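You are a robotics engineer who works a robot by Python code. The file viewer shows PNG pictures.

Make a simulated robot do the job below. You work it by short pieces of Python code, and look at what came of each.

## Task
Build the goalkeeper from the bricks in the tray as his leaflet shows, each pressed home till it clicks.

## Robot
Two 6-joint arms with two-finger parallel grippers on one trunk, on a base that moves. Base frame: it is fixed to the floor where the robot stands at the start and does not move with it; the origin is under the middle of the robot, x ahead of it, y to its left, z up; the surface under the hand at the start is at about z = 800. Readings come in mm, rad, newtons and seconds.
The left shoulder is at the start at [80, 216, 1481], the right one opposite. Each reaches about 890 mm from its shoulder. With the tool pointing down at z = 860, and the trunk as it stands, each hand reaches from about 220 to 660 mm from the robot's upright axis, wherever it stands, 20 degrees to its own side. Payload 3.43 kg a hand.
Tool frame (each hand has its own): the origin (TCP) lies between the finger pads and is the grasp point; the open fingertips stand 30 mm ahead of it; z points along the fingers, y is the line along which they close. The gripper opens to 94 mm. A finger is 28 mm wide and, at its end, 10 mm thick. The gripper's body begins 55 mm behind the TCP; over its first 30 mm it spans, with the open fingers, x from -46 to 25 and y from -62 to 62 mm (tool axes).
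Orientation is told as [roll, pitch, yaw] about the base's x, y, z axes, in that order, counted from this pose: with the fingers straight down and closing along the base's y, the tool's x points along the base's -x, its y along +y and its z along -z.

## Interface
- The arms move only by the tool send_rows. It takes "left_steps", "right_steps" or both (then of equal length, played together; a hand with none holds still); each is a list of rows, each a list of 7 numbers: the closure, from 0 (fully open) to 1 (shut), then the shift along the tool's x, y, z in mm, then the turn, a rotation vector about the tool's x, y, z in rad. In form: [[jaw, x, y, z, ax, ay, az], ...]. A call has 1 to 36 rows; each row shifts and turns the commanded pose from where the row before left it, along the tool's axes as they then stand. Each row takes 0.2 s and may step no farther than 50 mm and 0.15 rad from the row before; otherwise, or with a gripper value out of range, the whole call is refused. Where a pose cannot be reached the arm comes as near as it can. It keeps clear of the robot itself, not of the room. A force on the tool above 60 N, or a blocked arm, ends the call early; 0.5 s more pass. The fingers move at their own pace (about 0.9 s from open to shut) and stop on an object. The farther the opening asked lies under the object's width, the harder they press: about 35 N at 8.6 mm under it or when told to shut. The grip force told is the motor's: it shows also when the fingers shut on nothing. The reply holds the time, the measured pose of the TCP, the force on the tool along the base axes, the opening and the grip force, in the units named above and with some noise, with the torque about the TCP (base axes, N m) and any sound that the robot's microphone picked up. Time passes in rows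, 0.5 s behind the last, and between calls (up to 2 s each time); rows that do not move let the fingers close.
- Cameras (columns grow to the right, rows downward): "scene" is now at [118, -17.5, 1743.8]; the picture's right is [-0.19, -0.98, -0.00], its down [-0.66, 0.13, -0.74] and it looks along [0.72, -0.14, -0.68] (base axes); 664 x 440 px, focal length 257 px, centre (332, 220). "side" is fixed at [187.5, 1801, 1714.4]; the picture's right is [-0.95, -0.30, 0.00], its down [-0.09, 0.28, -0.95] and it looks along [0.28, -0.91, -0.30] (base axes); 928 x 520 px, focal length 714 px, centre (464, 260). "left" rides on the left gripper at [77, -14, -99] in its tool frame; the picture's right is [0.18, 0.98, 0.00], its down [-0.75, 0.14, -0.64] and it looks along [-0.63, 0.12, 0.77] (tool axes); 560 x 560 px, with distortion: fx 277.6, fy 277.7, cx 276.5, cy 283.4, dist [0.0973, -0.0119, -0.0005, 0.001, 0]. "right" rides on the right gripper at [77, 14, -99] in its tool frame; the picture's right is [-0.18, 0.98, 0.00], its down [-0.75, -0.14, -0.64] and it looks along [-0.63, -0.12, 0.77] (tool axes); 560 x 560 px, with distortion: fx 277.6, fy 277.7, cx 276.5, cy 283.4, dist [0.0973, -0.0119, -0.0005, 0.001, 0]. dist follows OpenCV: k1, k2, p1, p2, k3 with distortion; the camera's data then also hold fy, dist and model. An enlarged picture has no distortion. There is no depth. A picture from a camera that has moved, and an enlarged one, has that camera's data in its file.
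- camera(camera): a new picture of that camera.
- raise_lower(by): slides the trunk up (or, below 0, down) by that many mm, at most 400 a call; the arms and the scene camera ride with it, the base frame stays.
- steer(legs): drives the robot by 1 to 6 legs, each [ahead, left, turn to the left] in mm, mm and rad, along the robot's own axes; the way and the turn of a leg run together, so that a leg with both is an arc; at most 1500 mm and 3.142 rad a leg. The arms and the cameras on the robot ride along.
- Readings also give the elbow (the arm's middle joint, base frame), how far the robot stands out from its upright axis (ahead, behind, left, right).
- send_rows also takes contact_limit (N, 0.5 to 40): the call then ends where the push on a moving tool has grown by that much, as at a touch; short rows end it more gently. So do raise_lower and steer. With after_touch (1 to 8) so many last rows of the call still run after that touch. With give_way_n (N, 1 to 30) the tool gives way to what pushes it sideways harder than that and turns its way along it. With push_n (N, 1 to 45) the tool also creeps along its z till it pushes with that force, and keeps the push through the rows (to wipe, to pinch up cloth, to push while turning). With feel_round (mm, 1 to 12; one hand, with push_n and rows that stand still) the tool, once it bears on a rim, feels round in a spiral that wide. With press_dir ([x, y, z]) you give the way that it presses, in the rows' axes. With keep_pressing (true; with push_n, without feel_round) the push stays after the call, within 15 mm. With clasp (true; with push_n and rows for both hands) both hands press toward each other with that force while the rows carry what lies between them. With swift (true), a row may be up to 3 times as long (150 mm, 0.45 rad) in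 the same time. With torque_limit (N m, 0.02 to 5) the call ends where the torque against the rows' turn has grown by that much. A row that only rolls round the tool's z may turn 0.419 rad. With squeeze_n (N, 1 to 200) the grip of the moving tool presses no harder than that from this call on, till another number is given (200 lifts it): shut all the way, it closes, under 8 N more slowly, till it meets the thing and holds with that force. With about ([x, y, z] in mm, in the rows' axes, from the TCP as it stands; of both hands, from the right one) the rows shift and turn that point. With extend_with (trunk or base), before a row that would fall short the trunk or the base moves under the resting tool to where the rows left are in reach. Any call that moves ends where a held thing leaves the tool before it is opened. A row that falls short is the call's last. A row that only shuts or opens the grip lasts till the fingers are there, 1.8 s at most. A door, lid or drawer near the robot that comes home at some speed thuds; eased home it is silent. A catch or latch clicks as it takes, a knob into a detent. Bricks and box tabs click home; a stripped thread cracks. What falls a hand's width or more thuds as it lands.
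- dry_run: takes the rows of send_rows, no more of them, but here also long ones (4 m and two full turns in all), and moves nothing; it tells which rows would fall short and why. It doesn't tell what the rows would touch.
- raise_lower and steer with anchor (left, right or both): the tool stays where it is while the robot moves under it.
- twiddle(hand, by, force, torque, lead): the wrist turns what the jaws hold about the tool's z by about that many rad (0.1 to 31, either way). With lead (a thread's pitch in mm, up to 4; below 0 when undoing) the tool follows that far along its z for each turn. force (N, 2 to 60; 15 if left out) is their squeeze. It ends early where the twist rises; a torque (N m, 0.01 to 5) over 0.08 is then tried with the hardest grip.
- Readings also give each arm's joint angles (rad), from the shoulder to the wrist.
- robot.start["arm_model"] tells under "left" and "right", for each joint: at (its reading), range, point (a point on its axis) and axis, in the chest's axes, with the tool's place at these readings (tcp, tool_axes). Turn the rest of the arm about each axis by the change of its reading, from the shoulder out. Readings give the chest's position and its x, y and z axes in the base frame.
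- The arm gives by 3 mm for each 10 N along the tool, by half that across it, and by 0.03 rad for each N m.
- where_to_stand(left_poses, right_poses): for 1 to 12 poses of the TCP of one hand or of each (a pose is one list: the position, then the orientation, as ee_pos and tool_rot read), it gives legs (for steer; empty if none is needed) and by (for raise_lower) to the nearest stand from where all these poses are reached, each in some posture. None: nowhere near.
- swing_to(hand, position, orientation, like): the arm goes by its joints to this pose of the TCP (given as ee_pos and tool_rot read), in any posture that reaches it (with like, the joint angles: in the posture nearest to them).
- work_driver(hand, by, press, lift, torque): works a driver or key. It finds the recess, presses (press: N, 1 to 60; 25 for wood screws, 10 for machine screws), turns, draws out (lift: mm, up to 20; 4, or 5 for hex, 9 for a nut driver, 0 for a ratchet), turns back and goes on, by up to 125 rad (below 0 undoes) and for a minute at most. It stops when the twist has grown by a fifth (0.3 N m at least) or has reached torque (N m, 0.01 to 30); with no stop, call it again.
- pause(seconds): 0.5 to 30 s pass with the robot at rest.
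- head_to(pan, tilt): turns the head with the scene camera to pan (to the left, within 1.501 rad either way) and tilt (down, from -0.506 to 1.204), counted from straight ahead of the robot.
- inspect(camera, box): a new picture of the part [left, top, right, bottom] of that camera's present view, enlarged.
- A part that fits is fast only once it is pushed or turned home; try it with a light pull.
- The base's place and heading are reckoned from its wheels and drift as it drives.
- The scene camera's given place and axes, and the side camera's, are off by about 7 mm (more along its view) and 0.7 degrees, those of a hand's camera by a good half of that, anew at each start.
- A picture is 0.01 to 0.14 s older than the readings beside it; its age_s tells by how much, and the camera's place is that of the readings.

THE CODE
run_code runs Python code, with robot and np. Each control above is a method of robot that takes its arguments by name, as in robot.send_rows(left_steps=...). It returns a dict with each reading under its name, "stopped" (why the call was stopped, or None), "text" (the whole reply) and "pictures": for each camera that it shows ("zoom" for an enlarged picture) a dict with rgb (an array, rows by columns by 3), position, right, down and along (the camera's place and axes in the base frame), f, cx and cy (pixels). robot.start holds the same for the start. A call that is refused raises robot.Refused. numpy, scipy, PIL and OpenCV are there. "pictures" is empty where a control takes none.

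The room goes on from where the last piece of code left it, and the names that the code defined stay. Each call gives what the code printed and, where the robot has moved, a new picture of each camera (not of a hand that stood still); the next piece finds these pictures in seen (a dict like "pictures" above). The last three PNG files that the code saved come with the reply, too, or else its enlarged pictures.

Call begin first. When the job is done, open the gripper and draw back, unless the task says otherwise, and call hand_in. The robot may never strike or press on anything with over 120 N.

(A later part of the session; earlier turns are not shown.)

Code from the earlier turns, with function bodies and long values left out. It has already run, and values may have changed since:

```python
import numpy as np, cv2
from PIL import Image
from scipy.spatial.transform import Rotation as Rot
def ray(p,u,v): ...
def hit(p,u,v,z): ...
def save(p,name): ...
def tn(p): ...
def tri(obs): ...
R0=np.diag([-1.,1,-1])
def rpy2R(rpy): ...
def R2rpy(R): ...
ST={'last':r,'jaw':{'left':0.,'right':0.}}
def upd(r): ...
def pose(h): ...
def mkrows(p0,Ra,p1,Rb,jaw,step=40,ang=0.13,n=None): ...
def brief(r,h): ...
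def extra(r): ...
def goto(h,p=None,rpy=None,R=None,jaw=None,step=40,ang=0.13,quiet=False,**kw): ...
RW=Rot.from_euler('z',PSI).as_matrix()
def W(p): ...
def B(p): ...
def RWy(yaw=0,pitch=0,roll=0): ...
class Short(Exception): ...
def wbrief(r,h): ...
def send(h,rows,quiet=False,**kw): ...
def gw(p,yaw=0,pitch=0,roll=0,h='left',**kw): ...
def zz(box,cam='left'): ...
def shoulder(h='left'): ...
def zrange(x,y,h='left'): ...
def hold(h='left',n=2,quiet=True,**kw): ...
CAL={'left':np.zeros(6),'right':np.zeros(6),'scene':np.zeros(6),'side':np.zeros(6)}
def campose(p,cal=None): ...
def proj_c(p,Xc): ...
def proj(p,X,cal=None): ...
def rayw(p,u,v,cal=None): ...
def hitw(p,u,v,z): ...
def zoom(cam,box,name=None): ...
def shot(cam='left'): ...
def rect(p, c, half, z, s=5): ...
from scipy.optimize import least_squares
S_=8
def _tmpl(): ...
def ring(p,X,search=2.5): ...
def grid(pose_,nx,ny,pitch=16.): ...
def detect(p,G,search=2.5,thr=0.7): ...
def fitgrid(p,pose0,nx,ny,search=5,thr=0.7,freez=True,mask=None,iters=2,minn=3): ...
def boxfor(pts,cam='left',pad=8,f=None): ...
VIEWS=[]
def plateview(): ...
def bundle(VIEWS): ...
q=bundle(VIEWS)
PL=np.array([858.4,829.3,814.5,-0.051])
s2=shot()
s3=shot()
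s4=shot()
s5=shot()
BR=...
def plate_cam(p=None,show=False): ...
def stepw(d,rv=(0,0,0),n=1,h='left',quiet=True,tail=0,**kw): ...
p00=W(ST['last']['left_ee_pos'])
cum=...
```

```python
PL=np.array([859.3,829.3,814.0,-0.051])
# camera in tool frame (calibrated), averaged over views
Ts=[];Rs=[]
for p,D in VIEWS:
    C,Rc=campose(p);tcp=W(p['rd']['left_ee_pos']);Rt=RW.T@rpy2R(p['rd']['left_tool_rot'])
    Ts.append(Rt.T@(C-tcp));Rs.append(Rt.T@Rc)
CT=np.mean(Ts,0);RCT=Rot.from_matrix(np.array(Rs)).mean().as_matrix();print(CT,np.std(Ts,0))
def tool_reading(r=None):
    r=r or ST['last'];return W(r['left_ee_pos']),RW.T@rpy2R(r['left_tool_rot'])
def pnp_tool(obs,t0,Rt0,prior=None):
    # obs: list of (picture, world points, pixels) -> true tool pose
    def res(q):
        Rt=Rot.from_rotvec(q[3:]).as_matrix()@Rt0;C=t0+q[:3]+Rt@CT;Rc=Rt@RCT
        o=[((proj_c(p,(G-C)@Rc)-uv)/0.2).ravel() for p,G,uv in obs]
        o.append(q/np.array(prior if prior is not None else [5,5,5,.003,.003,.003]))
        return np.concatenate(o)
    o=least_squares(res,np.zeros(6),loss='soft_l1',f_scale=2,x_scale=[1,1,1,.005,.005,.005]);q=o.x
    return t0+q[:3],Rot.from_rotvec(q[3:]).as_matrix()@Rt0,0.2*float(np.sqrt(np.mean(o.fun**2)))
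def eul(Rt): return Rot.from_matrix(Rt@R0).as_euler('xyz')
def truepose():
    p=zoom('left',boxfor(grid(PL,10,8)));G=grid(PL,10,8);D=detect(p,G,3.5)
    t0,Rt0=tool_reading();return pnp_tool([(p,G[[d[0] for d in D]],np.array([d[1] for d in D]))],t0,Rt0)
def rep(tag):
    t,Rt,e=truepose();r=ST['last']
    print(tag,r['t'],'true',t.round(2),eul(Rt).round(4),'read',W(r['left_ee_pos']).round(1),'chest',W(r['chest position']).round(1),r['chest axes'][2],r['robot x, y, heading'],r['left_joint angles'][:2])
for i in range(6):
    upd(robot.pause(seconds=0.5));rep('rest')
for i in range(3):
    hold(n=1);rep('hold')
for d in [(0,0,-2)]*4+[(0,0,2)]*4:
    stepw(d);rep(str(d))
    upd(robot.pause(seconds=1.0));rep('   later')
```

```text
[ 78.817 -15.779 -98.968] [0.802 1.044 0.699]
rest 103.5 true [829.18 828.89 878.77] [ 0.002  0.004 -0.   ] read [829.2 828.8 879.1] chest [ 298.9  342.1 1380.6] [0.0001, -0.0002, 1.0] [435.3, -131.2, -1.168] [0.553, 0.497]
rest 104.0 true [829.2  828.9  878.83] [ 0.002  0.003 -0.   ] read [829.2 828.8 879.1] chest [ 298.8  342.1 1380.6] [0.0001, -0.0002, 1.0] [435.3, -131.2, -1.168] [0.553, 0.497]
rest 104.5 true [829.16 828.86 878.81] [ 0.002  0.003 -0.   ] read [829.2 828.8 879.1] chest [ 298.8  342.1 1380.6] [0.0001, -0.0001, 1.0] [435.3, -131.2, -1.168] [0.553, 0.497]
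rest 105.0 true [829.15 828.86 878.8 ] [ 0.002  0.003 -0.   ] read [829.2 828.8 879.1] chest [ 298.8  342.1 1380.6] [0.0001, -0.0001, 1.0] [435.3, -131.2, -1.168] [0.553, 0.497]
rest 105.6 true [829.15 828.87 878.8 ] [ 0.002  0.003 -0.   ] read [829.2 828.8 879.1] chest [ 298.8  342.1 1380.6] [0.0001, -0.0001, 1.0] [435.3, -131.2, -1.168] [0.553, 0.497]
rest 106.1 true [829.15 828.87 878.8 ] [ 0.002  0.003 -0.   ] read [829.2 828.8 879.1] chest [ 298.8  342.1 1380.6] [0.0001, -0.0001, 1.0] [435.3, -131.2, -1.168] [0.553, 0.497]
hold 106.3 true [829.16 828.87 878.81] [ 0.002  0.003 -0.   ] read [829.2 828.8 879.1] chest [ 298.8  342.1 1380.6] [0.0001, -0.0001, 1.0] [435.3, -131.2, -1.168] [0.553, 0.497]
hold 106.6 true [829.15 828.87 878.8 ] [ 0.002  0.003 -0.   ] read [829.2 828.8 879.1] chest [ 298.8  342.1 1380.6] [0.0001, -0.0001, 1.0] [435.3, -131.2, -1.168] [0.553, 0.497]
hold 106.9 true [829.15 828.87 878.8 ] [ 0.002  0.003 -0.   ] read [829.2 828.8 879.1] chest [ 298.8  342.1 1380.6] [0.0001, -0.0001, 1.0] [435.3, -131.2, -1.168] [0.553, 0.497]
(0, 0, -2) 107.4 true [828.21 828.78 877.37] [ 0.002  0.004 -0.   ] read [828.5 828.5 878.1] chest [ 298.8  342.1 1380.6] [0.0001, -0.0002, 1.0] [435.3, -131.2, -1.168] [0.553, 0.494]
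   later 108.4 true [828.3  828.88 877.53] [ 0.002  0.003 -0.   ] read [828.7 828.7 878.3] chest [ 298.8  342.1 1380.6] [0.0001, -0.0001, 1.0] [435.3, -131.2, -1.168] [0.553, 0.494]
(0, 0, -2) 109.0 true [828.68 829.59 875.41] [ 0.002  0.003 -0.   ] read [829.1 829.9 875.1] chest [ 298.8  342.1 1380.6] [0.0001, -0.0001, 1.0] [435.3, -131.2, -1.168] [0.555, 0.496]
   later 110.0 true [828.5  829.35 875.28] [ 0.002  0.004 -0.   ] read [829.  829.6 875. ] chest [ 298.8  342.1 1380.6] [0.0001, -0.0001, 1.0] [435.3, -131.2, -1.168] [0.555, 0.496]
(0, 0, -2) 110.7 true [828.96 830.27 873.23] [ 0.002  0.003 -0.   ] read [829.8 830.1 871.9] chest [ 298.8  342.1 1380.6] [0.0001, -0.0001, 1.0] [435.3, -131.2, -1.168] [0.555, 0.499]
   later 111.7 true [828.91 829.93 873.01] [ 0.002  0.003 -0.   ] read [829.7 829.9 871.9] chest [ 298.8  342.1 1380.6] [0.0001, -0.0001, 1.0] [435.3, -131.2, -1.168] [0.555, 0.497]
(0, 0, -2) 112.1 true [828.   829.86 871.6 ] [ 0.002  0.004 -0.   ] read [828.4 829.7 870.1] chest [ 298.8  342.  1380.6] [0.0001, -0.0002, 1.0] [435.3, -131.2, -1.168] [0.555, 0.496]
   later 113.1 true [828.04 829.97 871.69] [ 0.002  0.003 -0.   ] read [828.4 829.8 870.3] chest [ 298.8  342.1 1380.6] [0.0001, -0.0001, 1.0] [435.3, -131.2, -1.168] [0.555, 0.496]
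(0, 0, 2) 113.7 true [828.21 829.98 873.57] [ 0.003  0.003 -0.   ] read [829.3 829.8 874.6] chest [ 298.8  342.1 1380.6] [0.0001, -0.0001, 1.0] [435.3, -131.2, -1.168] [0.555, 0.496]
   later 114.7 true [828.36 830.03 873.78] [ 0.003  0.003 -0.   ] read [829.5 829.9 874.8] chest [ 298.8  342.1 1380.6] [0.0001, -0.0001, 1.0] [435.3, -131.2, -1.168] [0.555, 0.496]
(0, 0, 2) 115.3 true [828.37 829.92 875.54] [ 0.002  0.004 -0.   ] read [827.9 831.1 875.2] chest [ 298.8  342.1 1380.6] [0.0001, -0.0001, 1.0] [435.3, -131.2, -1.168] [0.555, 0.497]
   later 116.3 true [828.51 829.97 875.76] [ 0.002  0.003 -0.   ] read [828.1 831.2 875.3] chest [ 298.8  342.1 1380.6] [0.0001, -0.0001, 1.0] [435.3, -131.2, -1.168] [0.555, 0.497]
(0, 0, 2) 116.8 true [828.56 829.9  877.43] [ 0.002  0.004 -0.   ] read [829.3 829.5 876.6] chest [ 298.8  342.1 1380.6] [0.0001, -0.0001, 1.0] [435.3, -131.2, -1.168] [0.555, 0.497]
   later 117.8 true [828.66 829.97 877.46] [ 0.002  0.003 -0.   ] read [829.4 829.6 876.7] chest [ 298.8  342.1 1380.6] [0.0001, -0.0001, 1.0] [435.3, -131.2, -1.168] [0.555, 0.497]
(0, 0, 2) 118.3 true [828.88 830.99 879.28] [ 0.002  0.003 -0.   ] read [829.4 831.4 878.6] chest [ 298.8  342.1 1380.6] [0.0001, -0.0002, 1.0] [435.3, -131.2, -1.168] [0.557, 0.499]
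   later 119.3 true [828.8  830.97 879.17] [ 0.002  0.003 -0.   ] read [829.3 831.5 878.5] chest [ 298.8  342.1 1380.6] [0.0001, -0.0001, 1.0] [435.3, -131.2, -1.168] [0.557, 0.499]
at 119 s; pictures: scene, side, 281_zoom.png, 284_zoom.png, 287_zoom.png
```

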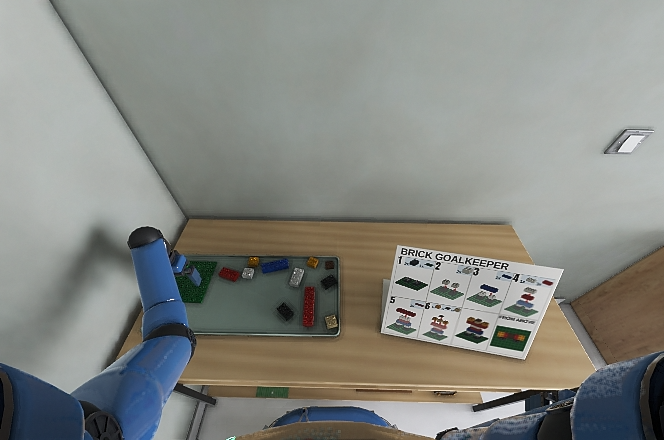

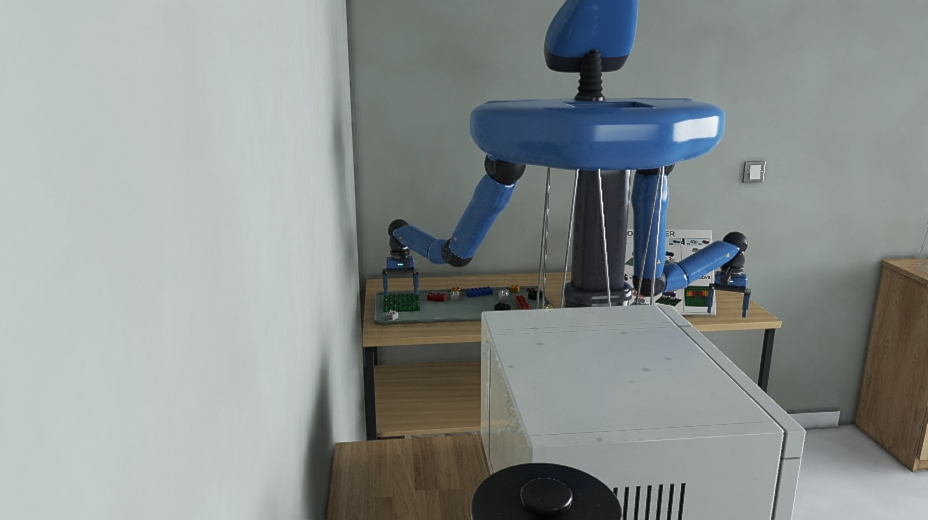

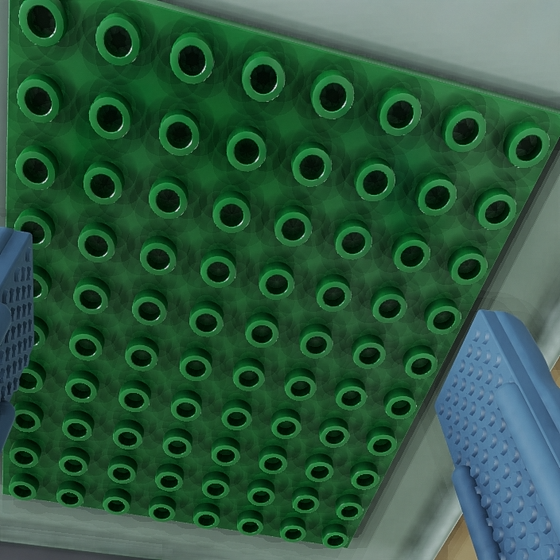

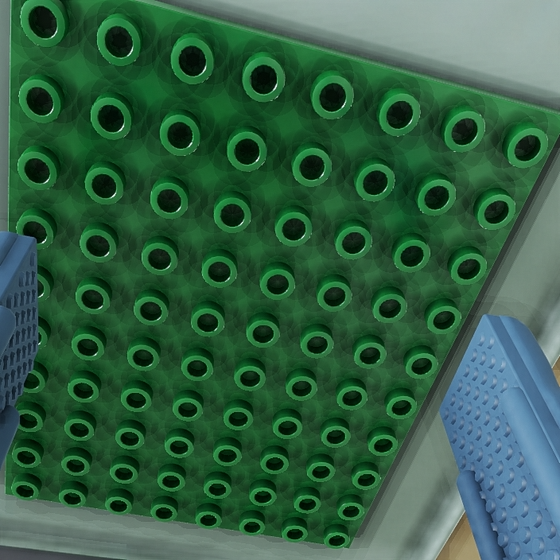

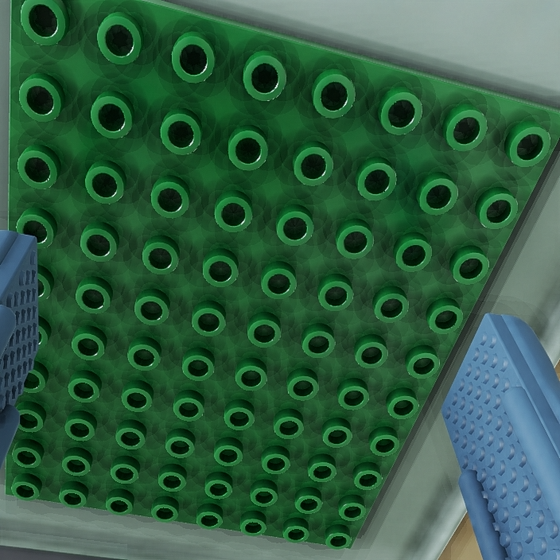

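```python
CT=np.array([78.7,-15.45,-98.6])
FLOOR=803.6
def tool_pic(p):
    C,Rc=campose(p);Rt=Rc@RCT.T;return C-Rt@CT,Rt
def wrap(a,per=2*np.pi): return (a+per/2)%per-per/2
def relmove(d,Rto=None,Rfrom=None,jaw=None,step=40,quiet=True,tail=1,**kw):
    # shift d (work frame) and turn from Rfrom to Rto, relative to the commanded pose
    if Rfrom is None: Rfrom=tool_reading()[1]
    if Rto is None: Rto=Rfrom
    jaw=ST['jaw']['left'] if jaw is None else jaw
    rows=mkrows(np.zeros(3),Rfrom,d,Rto,jaw,step,0.13)+[[jaw,0,0,0,0,0,0]]*tail
    return send('left',rows,quiet=quiet,**kw)
def Rw(yaw): return Rot.from_euler('z',yaw).as_matrix()@R0
def see_brick(name,search=4,thr=0.55,fname=None):
    b=BR[name];G=grid(b[:4],b[4],b[5])
    p=zoom('left',boxfor(np.vstack([G+[12,12,0],G-[12,12,0],G+[12,-12,0],G-[12,-12,0]]),pad=4),fname)
    ps,n,e,D=fitgrid(p,b[:4],b[4],b[5],search=search,thr=thr)
    if ps is None: raise RuntimeError('brick not seen %d'%n)
    t,Rt=tool_pic(p);print(name,'seen',ps.round(3),n,round(e,2),'tool',t.round(1),eul(Rt).round(3))
    b[0],b[1],b[3]=ps[0],ps[1],ps[3]
    return ps,t,Rt,p
def align(name,yaw,height,off=(0,0),jaw=None,**kw):
    # TCP 'height' over the stud tops; off = TCP offset along (heading, left of heading)
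    ps,t,Rt,p=see_brick(name,**kw)
    y=yaw+wrap(ps[3]-yaw,np.pi/2);c,s_=np.cos(y),np.sin(y)
    tgt=np.array([ps[0]+off[0]*c-off[1]*s_,ps[1]+off[0]*s_+off[1]*c,0.5*(ps[2]+BR[name][2])+height])
    d=tgt-t;print('  move',d.round(1),'yaw',round(y,3));return relmove(d,Rw(y),Rt,jaw=jaw)
def jawfor(w): return 1-w/94
for k in BR: BR[k][2]=827.2
BR['brown'][2]=814.4
gw([790,700,900],quiet=True)
gw([740,486,885],yaw=0.803,jaw=jawfor(46));hold()
align('blackA',0.803,38)
ps,t,Rt,p=see_brick('blackA',fname='a.png')
```

```text
t=122.6 left W=[742.  486.4 885.9] rpy=[0.001 0.001 0.812] F=[-0.5 -0.3  0.6] T=[0.02 0.   0.01] w=45.7 ff=0.0 stop=None 
blackA seen [738.604 485.042 827.12    0.799] 6 0.15 tool [741.3 486.4 887.7] [-0.001  0.003  0.808]
  move [ -2.7  -1.3 -22.5] yaw 0.799
blackA seen [738.957 485.026 827.528   0.8  ] 6 0.25 tool [739.9 484.8 866.3] [-0.     0.005  0.8  ]
at 124 s; pictures: scene, left, side, a.png
```

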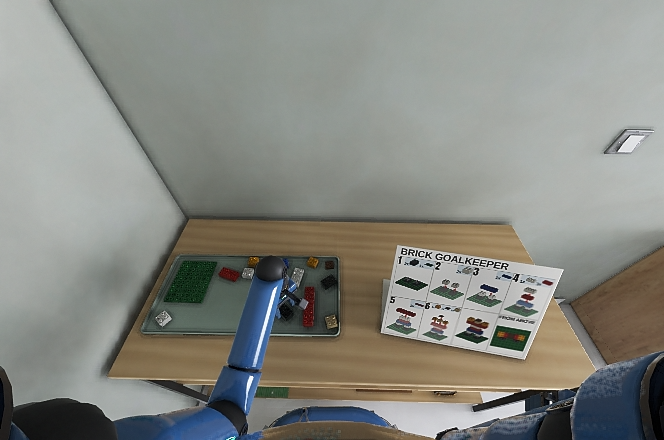

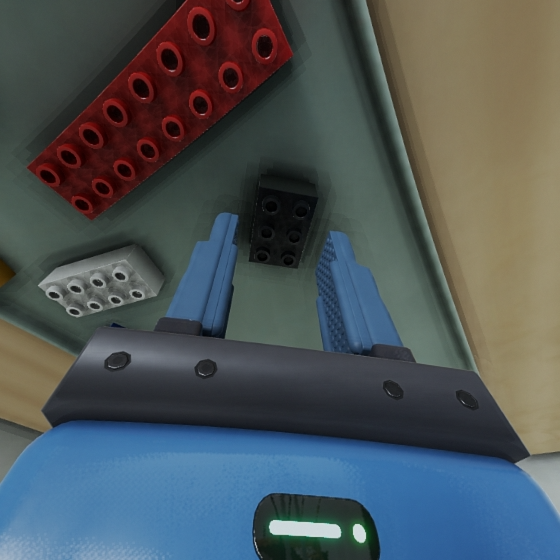

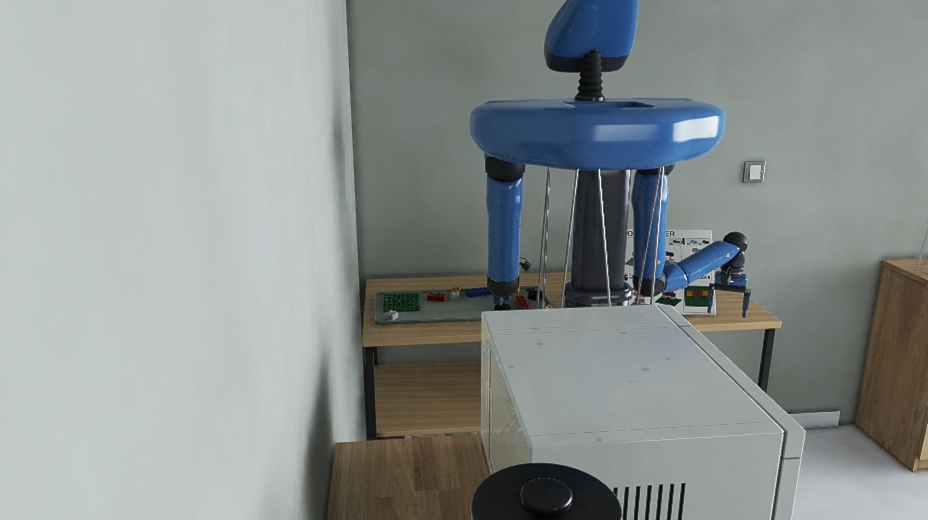

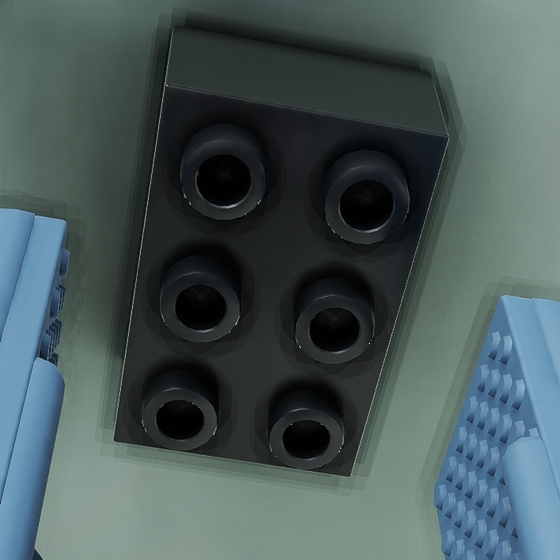

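```python
def grasp(name,yaw,height=13.3,off=(0,0),lift=35,close=1.0):
    ps,t,Rt,p=see_brick(name)
    y=yaw+wrap(ps[3]-yaw,np.pi/2);c,s_=np.cos(y),np.sin(y)
    tgt=np.array([ps[0]+off[0]*c-off[1]*s_,ps[1]+off[0]*s_+off[1]*c,0.5*(ps[2]+BR[name][2])+height])
    d=tgt-t
    relmove([d[0],d[1],-2],Rw(y),Rt,tail=0)
    r=relmove([0,0,d[2]+2],step=5,contact_limit=6,tail=0,quiet=False)
    if r['stopped']: raise Short('touched on the way down')
    r=send('left',[[close,0,0,0,0,0,0]]);r=hold(n=2,quiet=False)
    if lift: r=relmove([0,0,lift],step=12,quiet=False)
HELD={}
def held_pts(h,nx,ny):
    L=grid([0,0,0,0],nx,ny);return (Rot.from_rotvec(h[3:]).as_matrix()@L.T).T+h[:3]
def see_held(nx,ny,h0,fname='a.png',search=3.5,thr=0.55,tiltsd=0.01):
    # h: stud-top centre and turn in the upright hand frame (x ahead of the camera, y left, z up)
    h=np.array(h0,float);f=shot();t,Rt=tool_pic(f);Ru=Rt@R0
    G=held_pts(h,nx,ny);Gw=t+G@Ru.T
    p=zoom('left',boxfor(np.vstack([Gw+[8,8,0],Gw-[8,8,0],Gw+[8,-8,0],Gw-[8,-8,0],Gw-[0,0,24]]),pad=6,f=f),fname)
    t,Rt=tool_pic(p);Ru=Rt@R0
    for it in range(2):
        D=detect(p,t+held_pts(h,nx,ny)@Ru.T,search if it==0 else 1.2,thr)
        if len(D)<3: raise RuntimeError('held brick not seen %d'%len(D))
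        k=[d[0] for d in D];uv=np.array([d[1] for d in D])
        def res(q): return np.r_[((proj(p,t+held_pts(q,nx,ny)[k]@Ru.T)-uv)/0.3).ravel(),q[3:5]/tiltsd]
        o=least_squares(res,h,loss='soft_l1',f_scale=2,x_scale=[1,1,1,.02,.02,.02]);h=o.x
    print('held',h.round(3),len(D),'of',nx*ny,'rms',round(0.3*np.sqrt(np.mean(o.fun**2)),2))
    HELD.update(h=h,nx=nx,ny=ny);return h
grasp('blackA',0.803)
h=see_held(3,2,[0,0,-13.3,0,0,0])
```

```text
blackA seen [738.945 485.02  827.543   0.8  ] 6 0.26 tool [739.9 484.8 866.3] [-0.     0.005  0.8  ]
t=125.8 left W=[738.6 486.  839.1] rpy=[ 0.007 -0.005  0.8  ] F=[-0.4 -0.  -0.1] T=[-0.02 -0.04 -0.01] w=45.7 ff=0.1 stop=None 
t=127.0 left W=[738.2 485.3 840.9] rpy=[ 0.001 -0.006  0.802] F=[-0.9  0.1  0.4] T=[-0.02 -0.01  0.02] w=30.4 ff=35.1 stop=None 
t=127.5 left W=[738.2 485.3 840.9] rpy=[ 0.001 -0.006  0.802] F=[0.3 0.3 0.6] T=[0.   0.03 0.03] w=30.4 ff=35.1 stop=None 
t=128.5 left W=[739.3 486.2 875.9] rpy=[ 0.001 -0.006  0.802] F=[-0.2  0.5 -0.4] T=[ 0.   -0.02 -0.02] w=30.4 ff=34.9 stop=None 
held [ -0.33    0.449 -14.02   -0.005  -0.002  -0.004] 3 of 6 rms 0.07
at 129 s; pictures: scene, left, side, a.png
```

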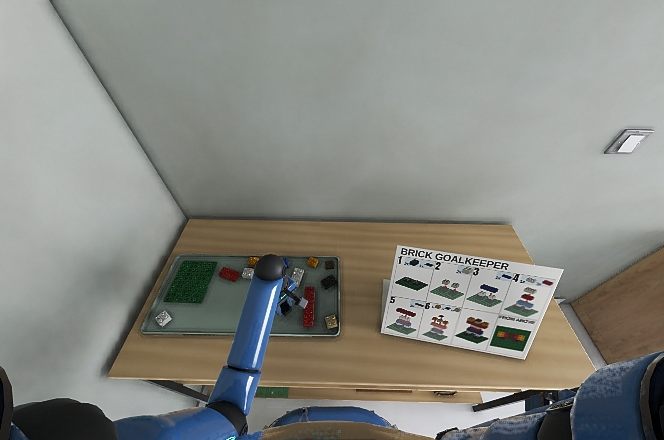

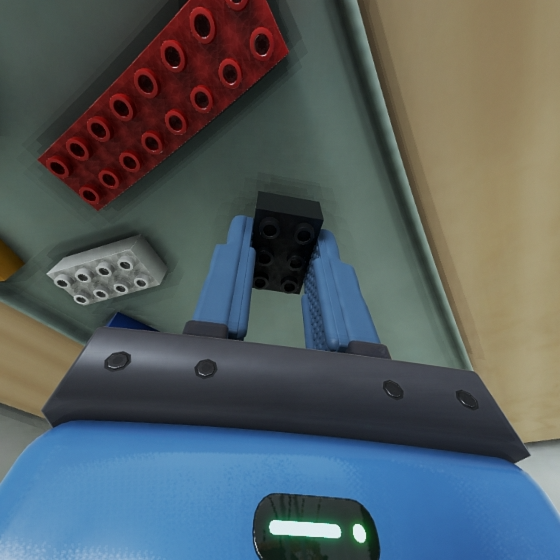

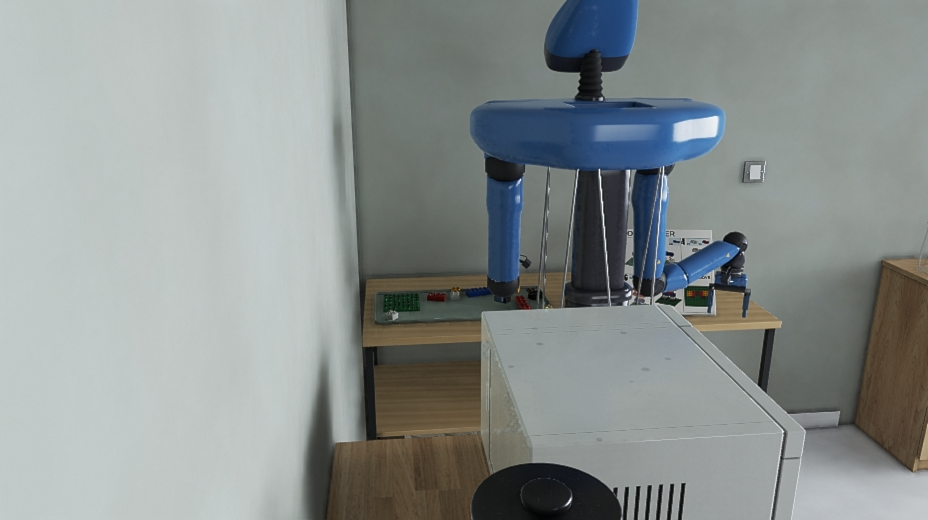

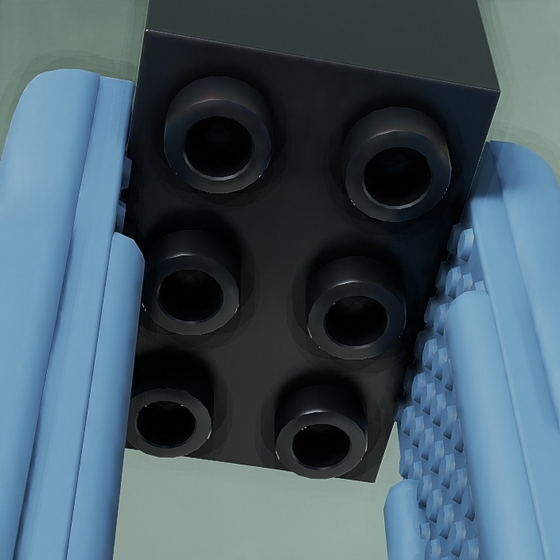

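```python
from scipy.ndimage import map_coordinates,gaussian_filter1d,gaussian_filter
def _tmpl():
    g=(np.arange(2*44+1)-44)/S_;X,Y=np.meshgrid(g,g);r=np.hypot(X,Y)
    sg=lambda x:1/(1+np.exp(-x/0.1))
    return sg(r-2.95).astype(np.float32),((r<4.35)&(r>1.7)).astype(np.float32)
TM,MK=_tmpl()
def ring(p,X,search=2.5):
    half=5.5+search
    uv=proj(p,np.array([[X[0]+a*4.5,X[1]+b*4.5,X[2]] for a,b in((1,0),(-1,0),(0,1),(0,-1))]));H,Wd=p['rgb'].shape[:2]
    if uv.min()<0 or uv[:,0].max()>Wd-1 or uv[:,1].max()>H-1: return None
    im=rect(p,X,half,X[2],S_).astype(np.float32).max(-1).clip(0,255)
    im=cv2.morphologyEx(im,cv2.MORPH_OPEN,np.ones((5,5),np.uint8))
    im=np.log(im+12)
    m=cv2.matchTemplate(im-im.mean(),TM,cv2.TM_CCOEFF_NORMED,mask=MK);m=np.nan_to_num(m,nan=-1,posinf=-1,neginf=-1)
    i,j=np.unravel_index(m.argmax(),m.shape)
    if i in(0,m.shape[0]-1) or j in(0,m.shape[1]-1): return None
    di=0.5*(m[i-1,j]-m[i+1,j])/(m[i-1,j]-2*m[i,j]+m[i+1,j]);dj=0.5*(m[i,j-1]-m[i,j+1])/(m[i,j-1]-2*m[i,j]+m[i,j+1])
    Q=np.array([X[0]+search-(i+di)/S_,X[1]+search-(j+dj)/S_,X[2]])
    return Q,proj(p,Q),float(m[i,j])
STUD=4.5
def draw_brick(img,p,c,Rb,nx,ny,hgt=19.2,col=(255,255,0),rings=True,pr=None):
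    pr=pr or (lambda X:proj(p,X))
    def line(Pts):
        cv2.polylines(img,[np.round(pr(c+np.array(Pts)@Rb.T)*16).astype(np.int32)],False,col,1,cv2.LINE_AA,4)
    a,b=nx*8-.1,ny*8-.1
    for z in(-STUD,-STUD-hgt): line([[a,b,z],[-a,b,z],[-a,-b,z],[a,-b,z],[a,b,z]])
    if rings:
        th=np.linspace(0,2*np.pi,40)
        for L in grid([0,0,0,0],nx,ny): line(L+np.c_[2.95*np.cos(th),2.95*np.sin(th),0*th])
def see_held(nx,ny,h0,fname='a.png',search=3.5,thr=0.6,tiltsd=0.01,hgt=19.2):
    h=np.array(h0,float);f=shot();t,Rt=tool_pic(f);Ru=Rt@R0
    G=held_pts(h,nx,ny);Gw=t+G@Ru.T
    p=zoom('left',boxfor(np.vstack([Gw+[8,8,0],Gw-[8,8,0],Gw+[8,-8,0],Gw-[8,-8,0],Gw+[8,8,-24],Gw-[8,8,24],Gw+[8,-8,-24],Gw-[8,-8,24]]),pad=4,f=f))
    t,Rt=tool_pic(p);Ru=Rt@R0
    for it in range(2):
        D=detect(p,t+held_pts(h,nx,ny)@Ru.T,search if it==0 else 1.2,thr)
        if len(D)<3: save(p,'a.png');raise RuntimeError('held brick not seen %d'%len(D))
        k=[d[0] for d in D];uv=np.array([d[1] for d in D])
        def res(q): return np.r_[((proj(p,t+held_pts(q,nx,ny)[k]@Ru.T)-uv)/0.3).ravel(),q[3:5]/tiltsd]
        o=least_squares(res,h,loss='soft_l1',f_scale=2,x_scale=[1,1,1,.02,.02,.02]);h=o.x
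    print('held',h.round(3),len(D),'of',nx*ny,'rms',round(0.3*np.sqrt(np.mean(o.fun**2)),2),'score',np.round([d[2] for d in D],2))
    if fname:
        img=np.ascontiguousarray(p['rgb']).copy();draw_brick(img,p,t+Ru@h[:3],Ru@Rot.from_rotvec(h[3:]).as_matrix(),nx,ny,hgt);Image.fromarray(img).save(fname)
    HELD.update(h=h,nx=nx,ny=ny,hgt=hgt);return h
h=see_held(3,2,[0,0,-13.3,0,0,0])
print(fitgrid(VIEWS[0][0],PL,10,8,search=4)[:3],fitgrid(VIEWS[4][0],PL,10,8,search=4)[:3])
```

```text
held [  0.114   0.615 -14.656   0.001  -0.001   0.   ] 6 of 6 rms 0.15 score [0.96 0.95 0.87 0.92 0.94 0.95]
(array([860.352, 829.625, 813.156,  -0.052]), 80, 0.06115653483410124) (array([858.695, 829.142, 813.762,  -0.051]), 79, 0.053327166255632275)
at 129 s; pictures: a.png
```

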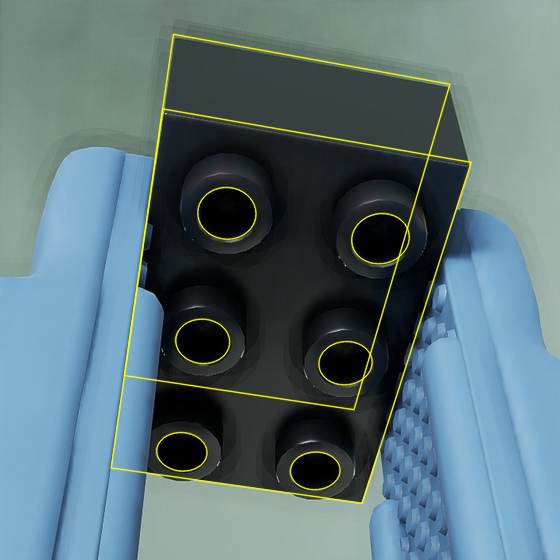

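```python
STUD=4.4
PLACED=[]  # (lx,ly,ztop of studs rel. plate studs,nx,ny,hgt) nx along plate x
def Rpl(): return Rot.from_euler('z',PL[3]).as_matrix()
def P2W(L): return np.array(PL[:3])+np.asarray(L,float)@Rpl().T
def W2P(X): return (np.asarray(X,float)-PL[:3])@Rpl()
def seg_box(C,X,c,Rb,half):
    o=(C-c)@Rb;d=(X-C)@Rb
    with np.errstate(divide='ignore',invalid='ignore'):
        t1=(-half-o)/d;t2=(half-o)/d
    lo=np.minimum(t1,t2).max(-1);hi=np.maximum(t1,t2).min(-1)
    return (lo<hi)&(lo<0.999)&(hi>0)
def visible_studs(t,Rt,held=True,upper=True):
    G=[grid(PL,10,8)]
    if upper: G+=[P2W(grid([lx,ly,z,0],nx,ny)) for lx,ly,z,nx,ny,hg in PLACED]
    G=np.vstack(G);C=t+Rt@CT;Ru=Rt@R0;boxes=[]
    for lx,ly,z,nx,ny,hg in PLACED: boxes.append((P2W([lx,ly,z-STUD-hg/2]),Rpl(),np.array([nx*8+.5,ny*8+.5,hg/2+.3])))
    if held and HELD:
        h=HELD['h'];hg=HELD['hgt'];boxes.append((t+Ru@(h[:3]-[0,0,(STUD+hg)/2]),Ru,np.array([HELD['nx']*8+1,HELD['ny']*8+1,(STUD+hg)/2+1])))
    w=ST['last']['left_gripper_width']
    for sg in(-1,1): boxes.append((t+Ru@[0,sg*(w/2+7),14],Ru,np.array([15,9,45])))
    boxes.append((t+Ru@[10,0,75],Ru,np.array([37,64,22])))
    ok=np.ones(len(G),bool)
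    for dx,dy in((4.4,0),(-4.4,0),(0,4.4),(0,-4.4)):
        for c,Rb,hf in boxes: ok&=~seg_box(C,G+[dx,dy,0],c,Rb,hf)
    return G[ok]
def locate(near=None,rad=75,search=4,held=True,fname=None,guess=None,upper=True):
    f=shot();t,Rt=tool_pic(f)
    if guess is not None: t=t+guess
    G=visible_studs(t,Rt,held,upper)
    uv=proj(f,G);G=G[(uv>6).all(1)&(uv<554).all(1)]
    if near is not None: G=G[np.linalg.norm(G[:,:2]-np.array(near)[:2],axis=1)<rad]
    p=zoom('left',boxfor(G,pad=14,f=f));t0,Rt0=tool_pic(p)
    sh=np.zeros(3) if guess is None else -np.array(guess)
    D=detect(p,G+sh,search,0.75)
    if len(D)<6: save(p,'a.png');raise RuntimeError('too few studs %d'%len(D))
    k=[d[0] for d in D];uv=np.array([d[1] for d in D])
    t,Rt,e=pnp_tool([(p,G[k],uv)],t0,Rt0)
    C=t+Rt@CT;Rc=Rt@RCT;pr=lambda X:proj_c(p,(X-C)@Rc)
    err=np.linalg.norm(pr(G[k])-uv,axis=1);good=err<1.2
    if not good.all() and good.sum()>=6:
        t,Rt,e=pnp_tool([(p,G[k][good],uv[good])],t0,Rt0);C=t+Rt@CT;Rc=Rt@RCT
    if fname:
        img=np.ascontiguousarray(p['rgb']).copy()
        for u in pr(G[k]): cv2.circle(img,tuple(np.round(u).astype(int)),2,(255,0,255),-1)
        for lx,ly,z,nx,ny,hg in PLACED: draw_brick(img,p,P2W([lx,ly,z]),Rpl(),nx,ny,hg,(0,255,255),False,pr)
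        Image.fromarray(img).save(fname)
    return dict(t=t,Rt=Rt,e=e,n=int(good.sum()),N=len(G),off=t-t0,p=p,pr=pr)
def brick_err(L,tgt,yaw):
    h=HELD['h'];Ru=L['Rt']@R0;Rb=Ru@Rot.from_rotvec(h[3:]).as_matrix();c=L['t']+Ru@h[:3]
    bot=c-Rb[:,2]*(STUD+HELD['hgt'])
    e=W2P(bot)-np.array([tgt[0],tgt[1],tgt[2]-STUD-HELD['hgt']])
    Rd=Rot.from_euler('z',PL[3]+yaw).as_matrix();rv=Rot.from_matrix(Rb@Rd.T).as_rotvec()
    return e,rv,bot
OFF=np.zeros(3)
def check(tgt,yaw,tag='',**kw):
    global OFF
    L=locate(near=P2W(tgt),guess=OFF,**kw);e,rv,bot=brick_err(L,tgt,yaw);OFF=0.5*OFF+0.5*L['off']
    print(f"  {tag} err {e.round(2)} tilt/yaw {(rv*1000).round(1)} mrad  studs {L['n']}/{L['N']} rms {L['e']:.2f} off {L['off'].round(1)}")
    return e,rv,bot,L
def servo(tgt,yaw,gap,tol=0.45,atol=0.005,ztol=1.2,maxit=8,**kw):
    for it in range(maxit+1):
        e,rv,bot,L=check(tgt,yaw,'servo',**kw);e=e-[0,0,STUD+gap]
        if (np.hypot(*e[:2])<tol and abs(e[2])<ztol and np.abs(rv).max()<atol) or it==maxit: break
        if np.abs(rv).max()<atol*0.6: rv=rv*0
        dR=Rot.from_rotvec(-rv).as_matrix()
        d=-Rpl()@e+(dR@(L['t']-bot)-(L['t']-bot))
        relmove(d,dR@L['Rt'],L['Rt'],step=10,tail=2)
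    return e,rv
def tcp_for(tgt,yaw,gap):
    h=HELD['h'];return P2W([tgt[0],tgt[1],tgt[2]+STUD+gap])-Rot.from_euler('z',PL[3]+yaw).as_matrix()@h[:3]
T1=(32,8,19.2);Y1=np.pi/2
gw([800,660,905],yaw=1.2,quiet=True)
gw([850,790,925],yaw=PL[3]+Y1,quiet=True)
r=upd(robot.raise_lower(by=-35));print(shoulder())
gw(tcp_for(T1,Y1,18),yaw=PL[3]+Y1);hold()
servo(T1,Y1,10,tol=0.8,fname='a.png')
```

```text
[ 380.585  558.366 1348.024]
t=134.6 left W=[895.3 837.6 867.8] rpy=[-0.004 -0.002  1.519] F=[-0.5  1.1 -1.3] T=[-0.01  0.   -0.01] w=30.4 ff=35.5 stop=None 
  servo err [ 4.04  0.51 21.84] tilt/yaw [ 2.3 -3.3 -0.6] mrad  studs 27/27 rms 0.09 off [ 1.3 -1.8  0.3]
  servo err [ 0.2   0.34 14.86] tilt/yaw [ 2.5 -3.1 -0.5] mrad  studs 27/27 rms 0.10 off [ 1.2 -0.6  1. ]
at 137 s; pictures: scene, right, left, side, a.png
```

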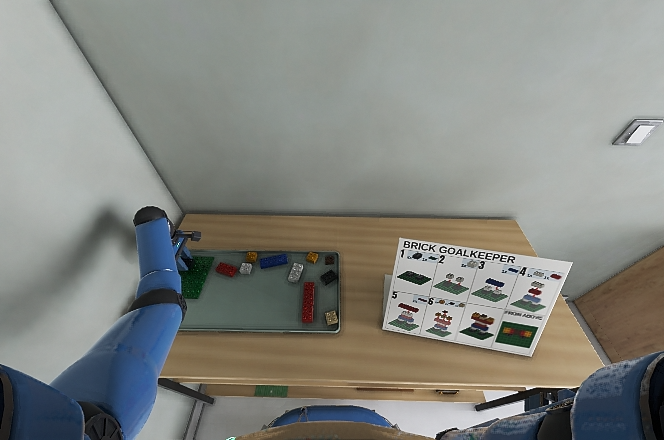

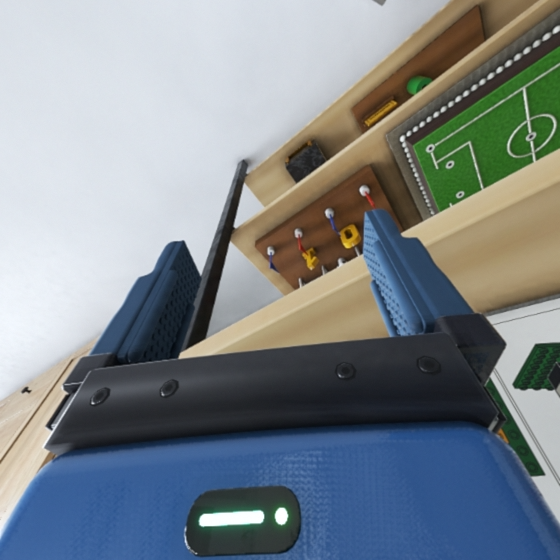

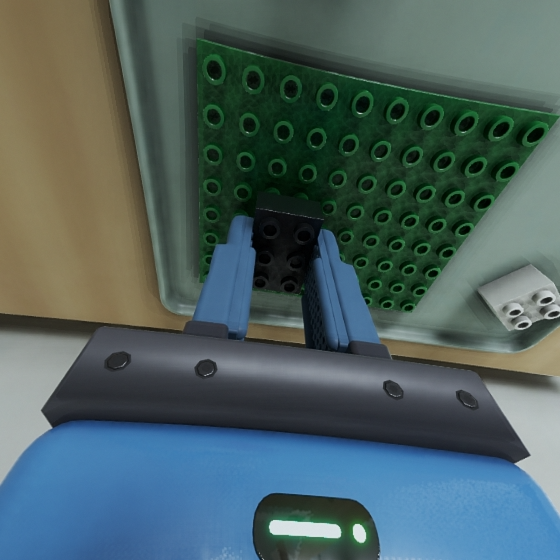

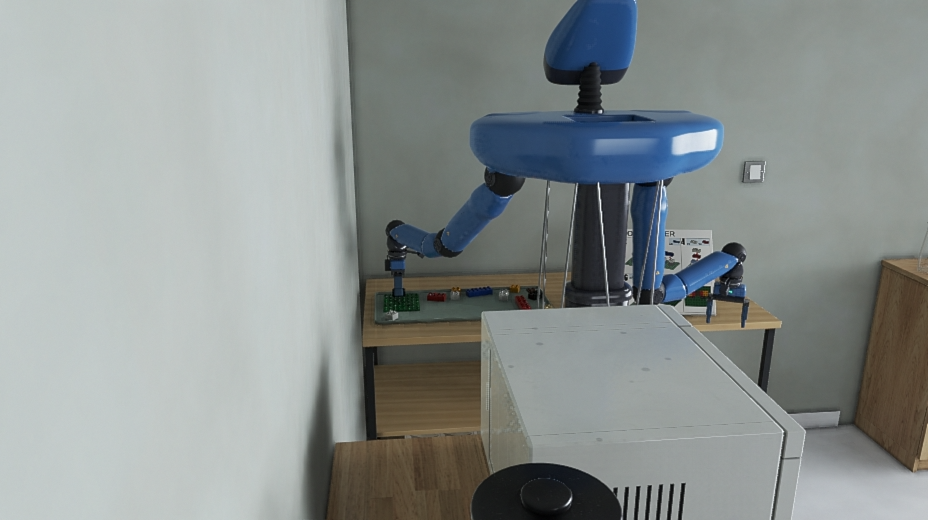

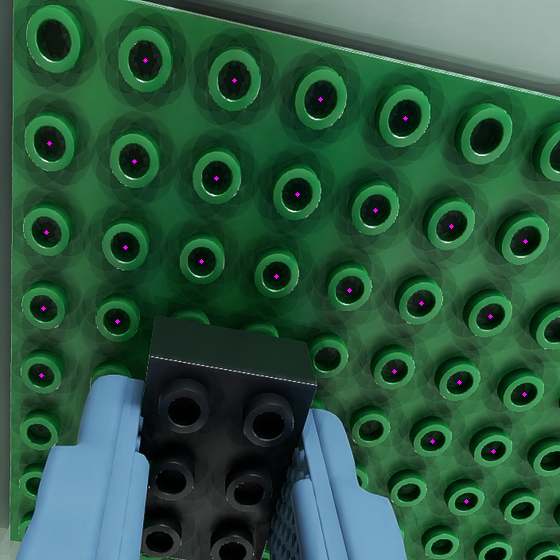

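```python
see_held(3,2,HELD['h'],fname=None)
servo(T1,Y1,1.5,tol=0.35,ztol=0.8)
r=send('left',[[1,0,0,1.0,0,0,0]]*9,contact_limit=5)
r=hold(n=3,quiet=False)
check(T1,Y1,'touch',fname='a.png')
see_held(3,2,HELD['h'],fname='b.png')
zoom('side',[372,272,452,322],'c.png')
```

```text
held [  0.189   0.685 -14.745   0.003  -0.002  -0.001] 6 of 6 rms 0.14 score [0.95 0.94 0.85 0.85 0.92 0.95]
  servo err [ 0.08  0.44 14.77] tilt/yaw [ 3.5 -1.3 -1.7] mrad  studs 27/27 rms 0.10 off [ 1.2 -0.6  1. ]
  servo err [-0.53 -0.12  6.01] tilt/yaw [-5.1  8.1 -1.7] mrad  studs 27/27 rms 0.10 off [ 1.4 -1.1  0.5]
  servo err [-0.64 -0.18  6.06] tilt/yaw [ 2.9 -0.2  6.4] mrad  studs 27/27 rms 0.12 off [ 0.4 -1.5  0.4]
  servo err [-0.29 -0.22  5.74] tilt/yaw [-5.8  0.2 -1.9] mrad  studs 26/26 rms 0.10 off [ 1.4 -0.2  0.3]
  servo err [-0.19 -0.21  6.42] tilt/yaw [ 3.4 -0.  -2. ] mrad  studs 27/27 rms 0.11 off [ 1.  -1.6  0.2]
t=141.2 left W=[892.1 835.7 851.8] rpy=[-0.001 -0.002  1.518] F=[0.  0.3 0.5] T=[ 0.05  0.02 -0.04] w=30.4 ff=35.2 stop=stopped in row 7 (left hand): the force on the tool changed by as much as was asked; the commanded pose now lies on the row's line, as far along as the tool got ["stopped in row 7 (left hand): the force on the tool changed by as much as was asked; the commanded pose now lies on the row's line, as far along as the tool got"]
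t=141.8 left W=[889.2 837.  851.5] rpy=[-0.003 -0.002  1.518] F=[ 0.1 -0.6  0.1] T=[ 0.01 -0.01 -0.03] w=30.4 ff=35.2 stop=None 
  touch err [-0.67  0.21  3.8 ] tilt/yaw [ 3.  -0.9 -2.2] mrad  studs 26/26 rms 0.10 off [ 1.  -0.6  1.2]
held [  0.13    0.677 -14.653   0.003  -0.001  -0.001] 6 of 6 rms 0.15 score [0.95 0.93 0.83 0.83 0.92 0.95]
at 142 s; pictures: scene, left, side, a.png, b.png, c.png
```

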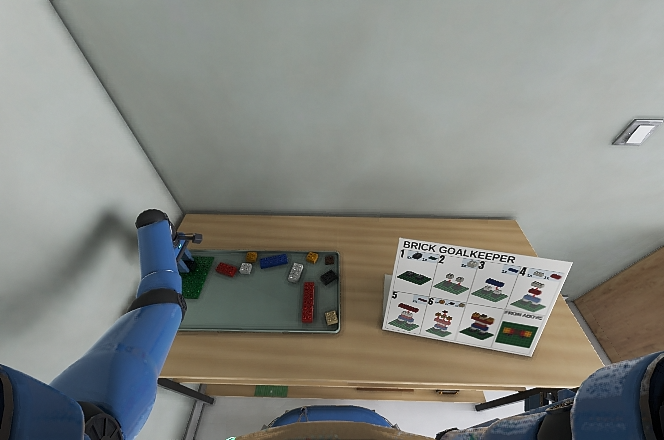

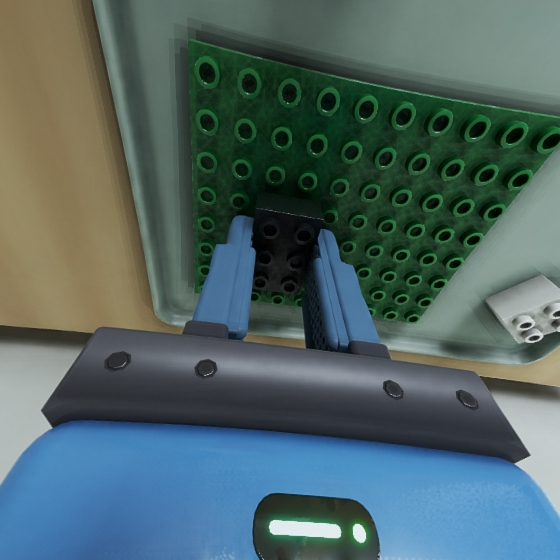

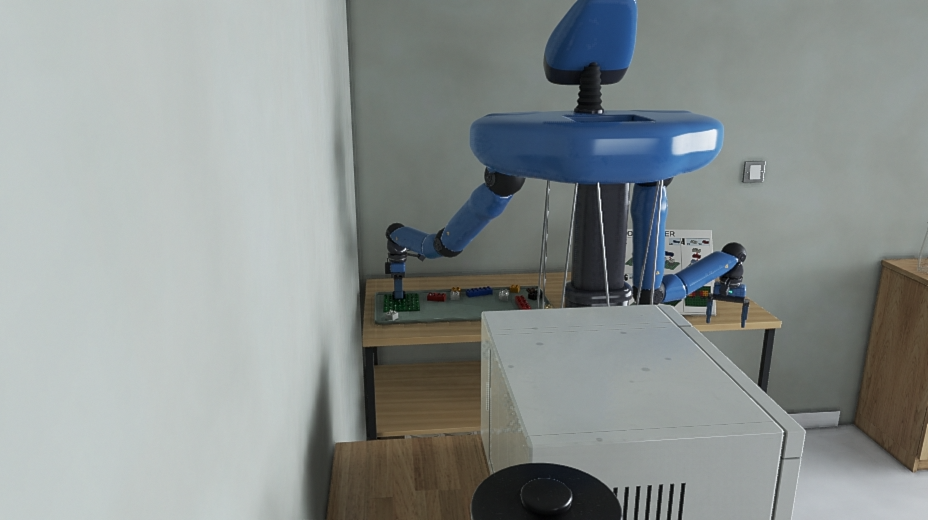

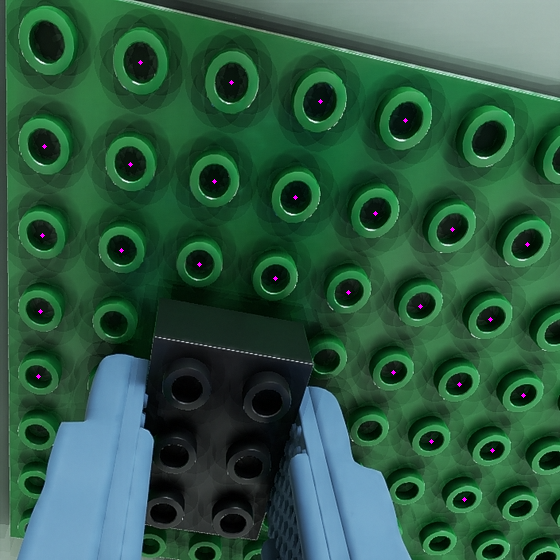

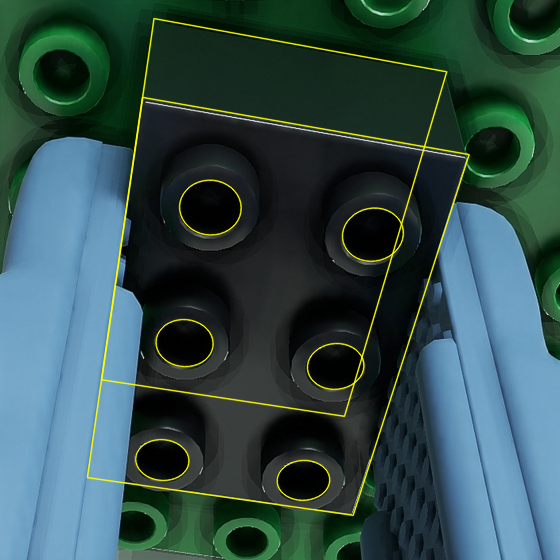

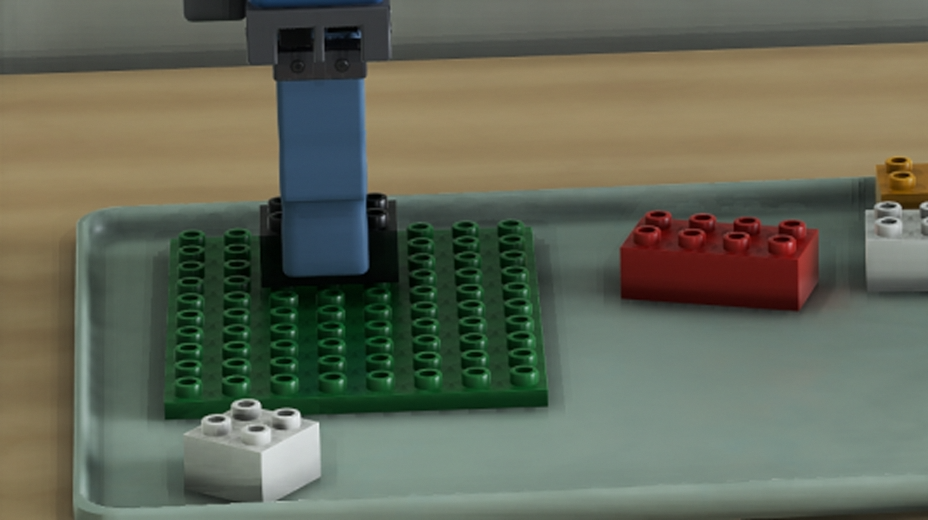

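```python
def push(F,n=8,**kw):
    r=send('left',[[ST['jaw']['left'],0,0,0,0,0,0]]*n,push_n=F,**kw);return r
for F in (8,16):
    r=push(F);print(r['text'].split('\n')[-3:])
    check(T1,Y1,'push %d'%F)
    if 'click' in r['text']: break
```

```text
t=143.6 left W=[890.6 836.5 849.1] rpy=[-0.001 -0.002  1.518] F=[-1.8 -0.9  9.4] T=[-0.03  0.05  0.02] w=30.4 ff=34.8 stop=None 
['chest position: [432.7, -132.6, 1347.4]', 'chest axes: [[0.3974, -0.9176, 0.0009], [0.9176, 0.3974, 0.0008], [-0.0011, 0.0005, 1.0]]', 'head pan, tilt: [0.002, 0.85]']
  push 8 err [-0.05  0.35  2.85] tilt/yaw [ 3.5 -1.4 -1.3] mrad  studs 25/25 rms 0.10 off [ 0.9 -0.6  1. ]
t=145.4 left W=[891.3 834.5 846.8] rpy=[-0.005 -0.005  1.518] F=[-2.5 -0.1 15.6] T=[-0.02  0.14  0.02] w=30.4 ff=34.9 stop=None ['heard: click']
['chest axes: [[0.3973, -0.9177, 0.0017], [0.9177, 0.3973, 0.0017], [-0.0022, 0.0009, 1.0]]', 'head pan, tilt: [0.002, 0.85]', 'heard: click']
  push 16 err [-0.03  0.37 -0.14] tilt/yaw [ 7.3 -3.3 -1.3] mrad  studs 25/25 rms 0.11 off [ 0.9 -0.5 -0. ]
at 145 s; pictures: scene, left, side, 347_zoom.png, 350_zoom.png
```

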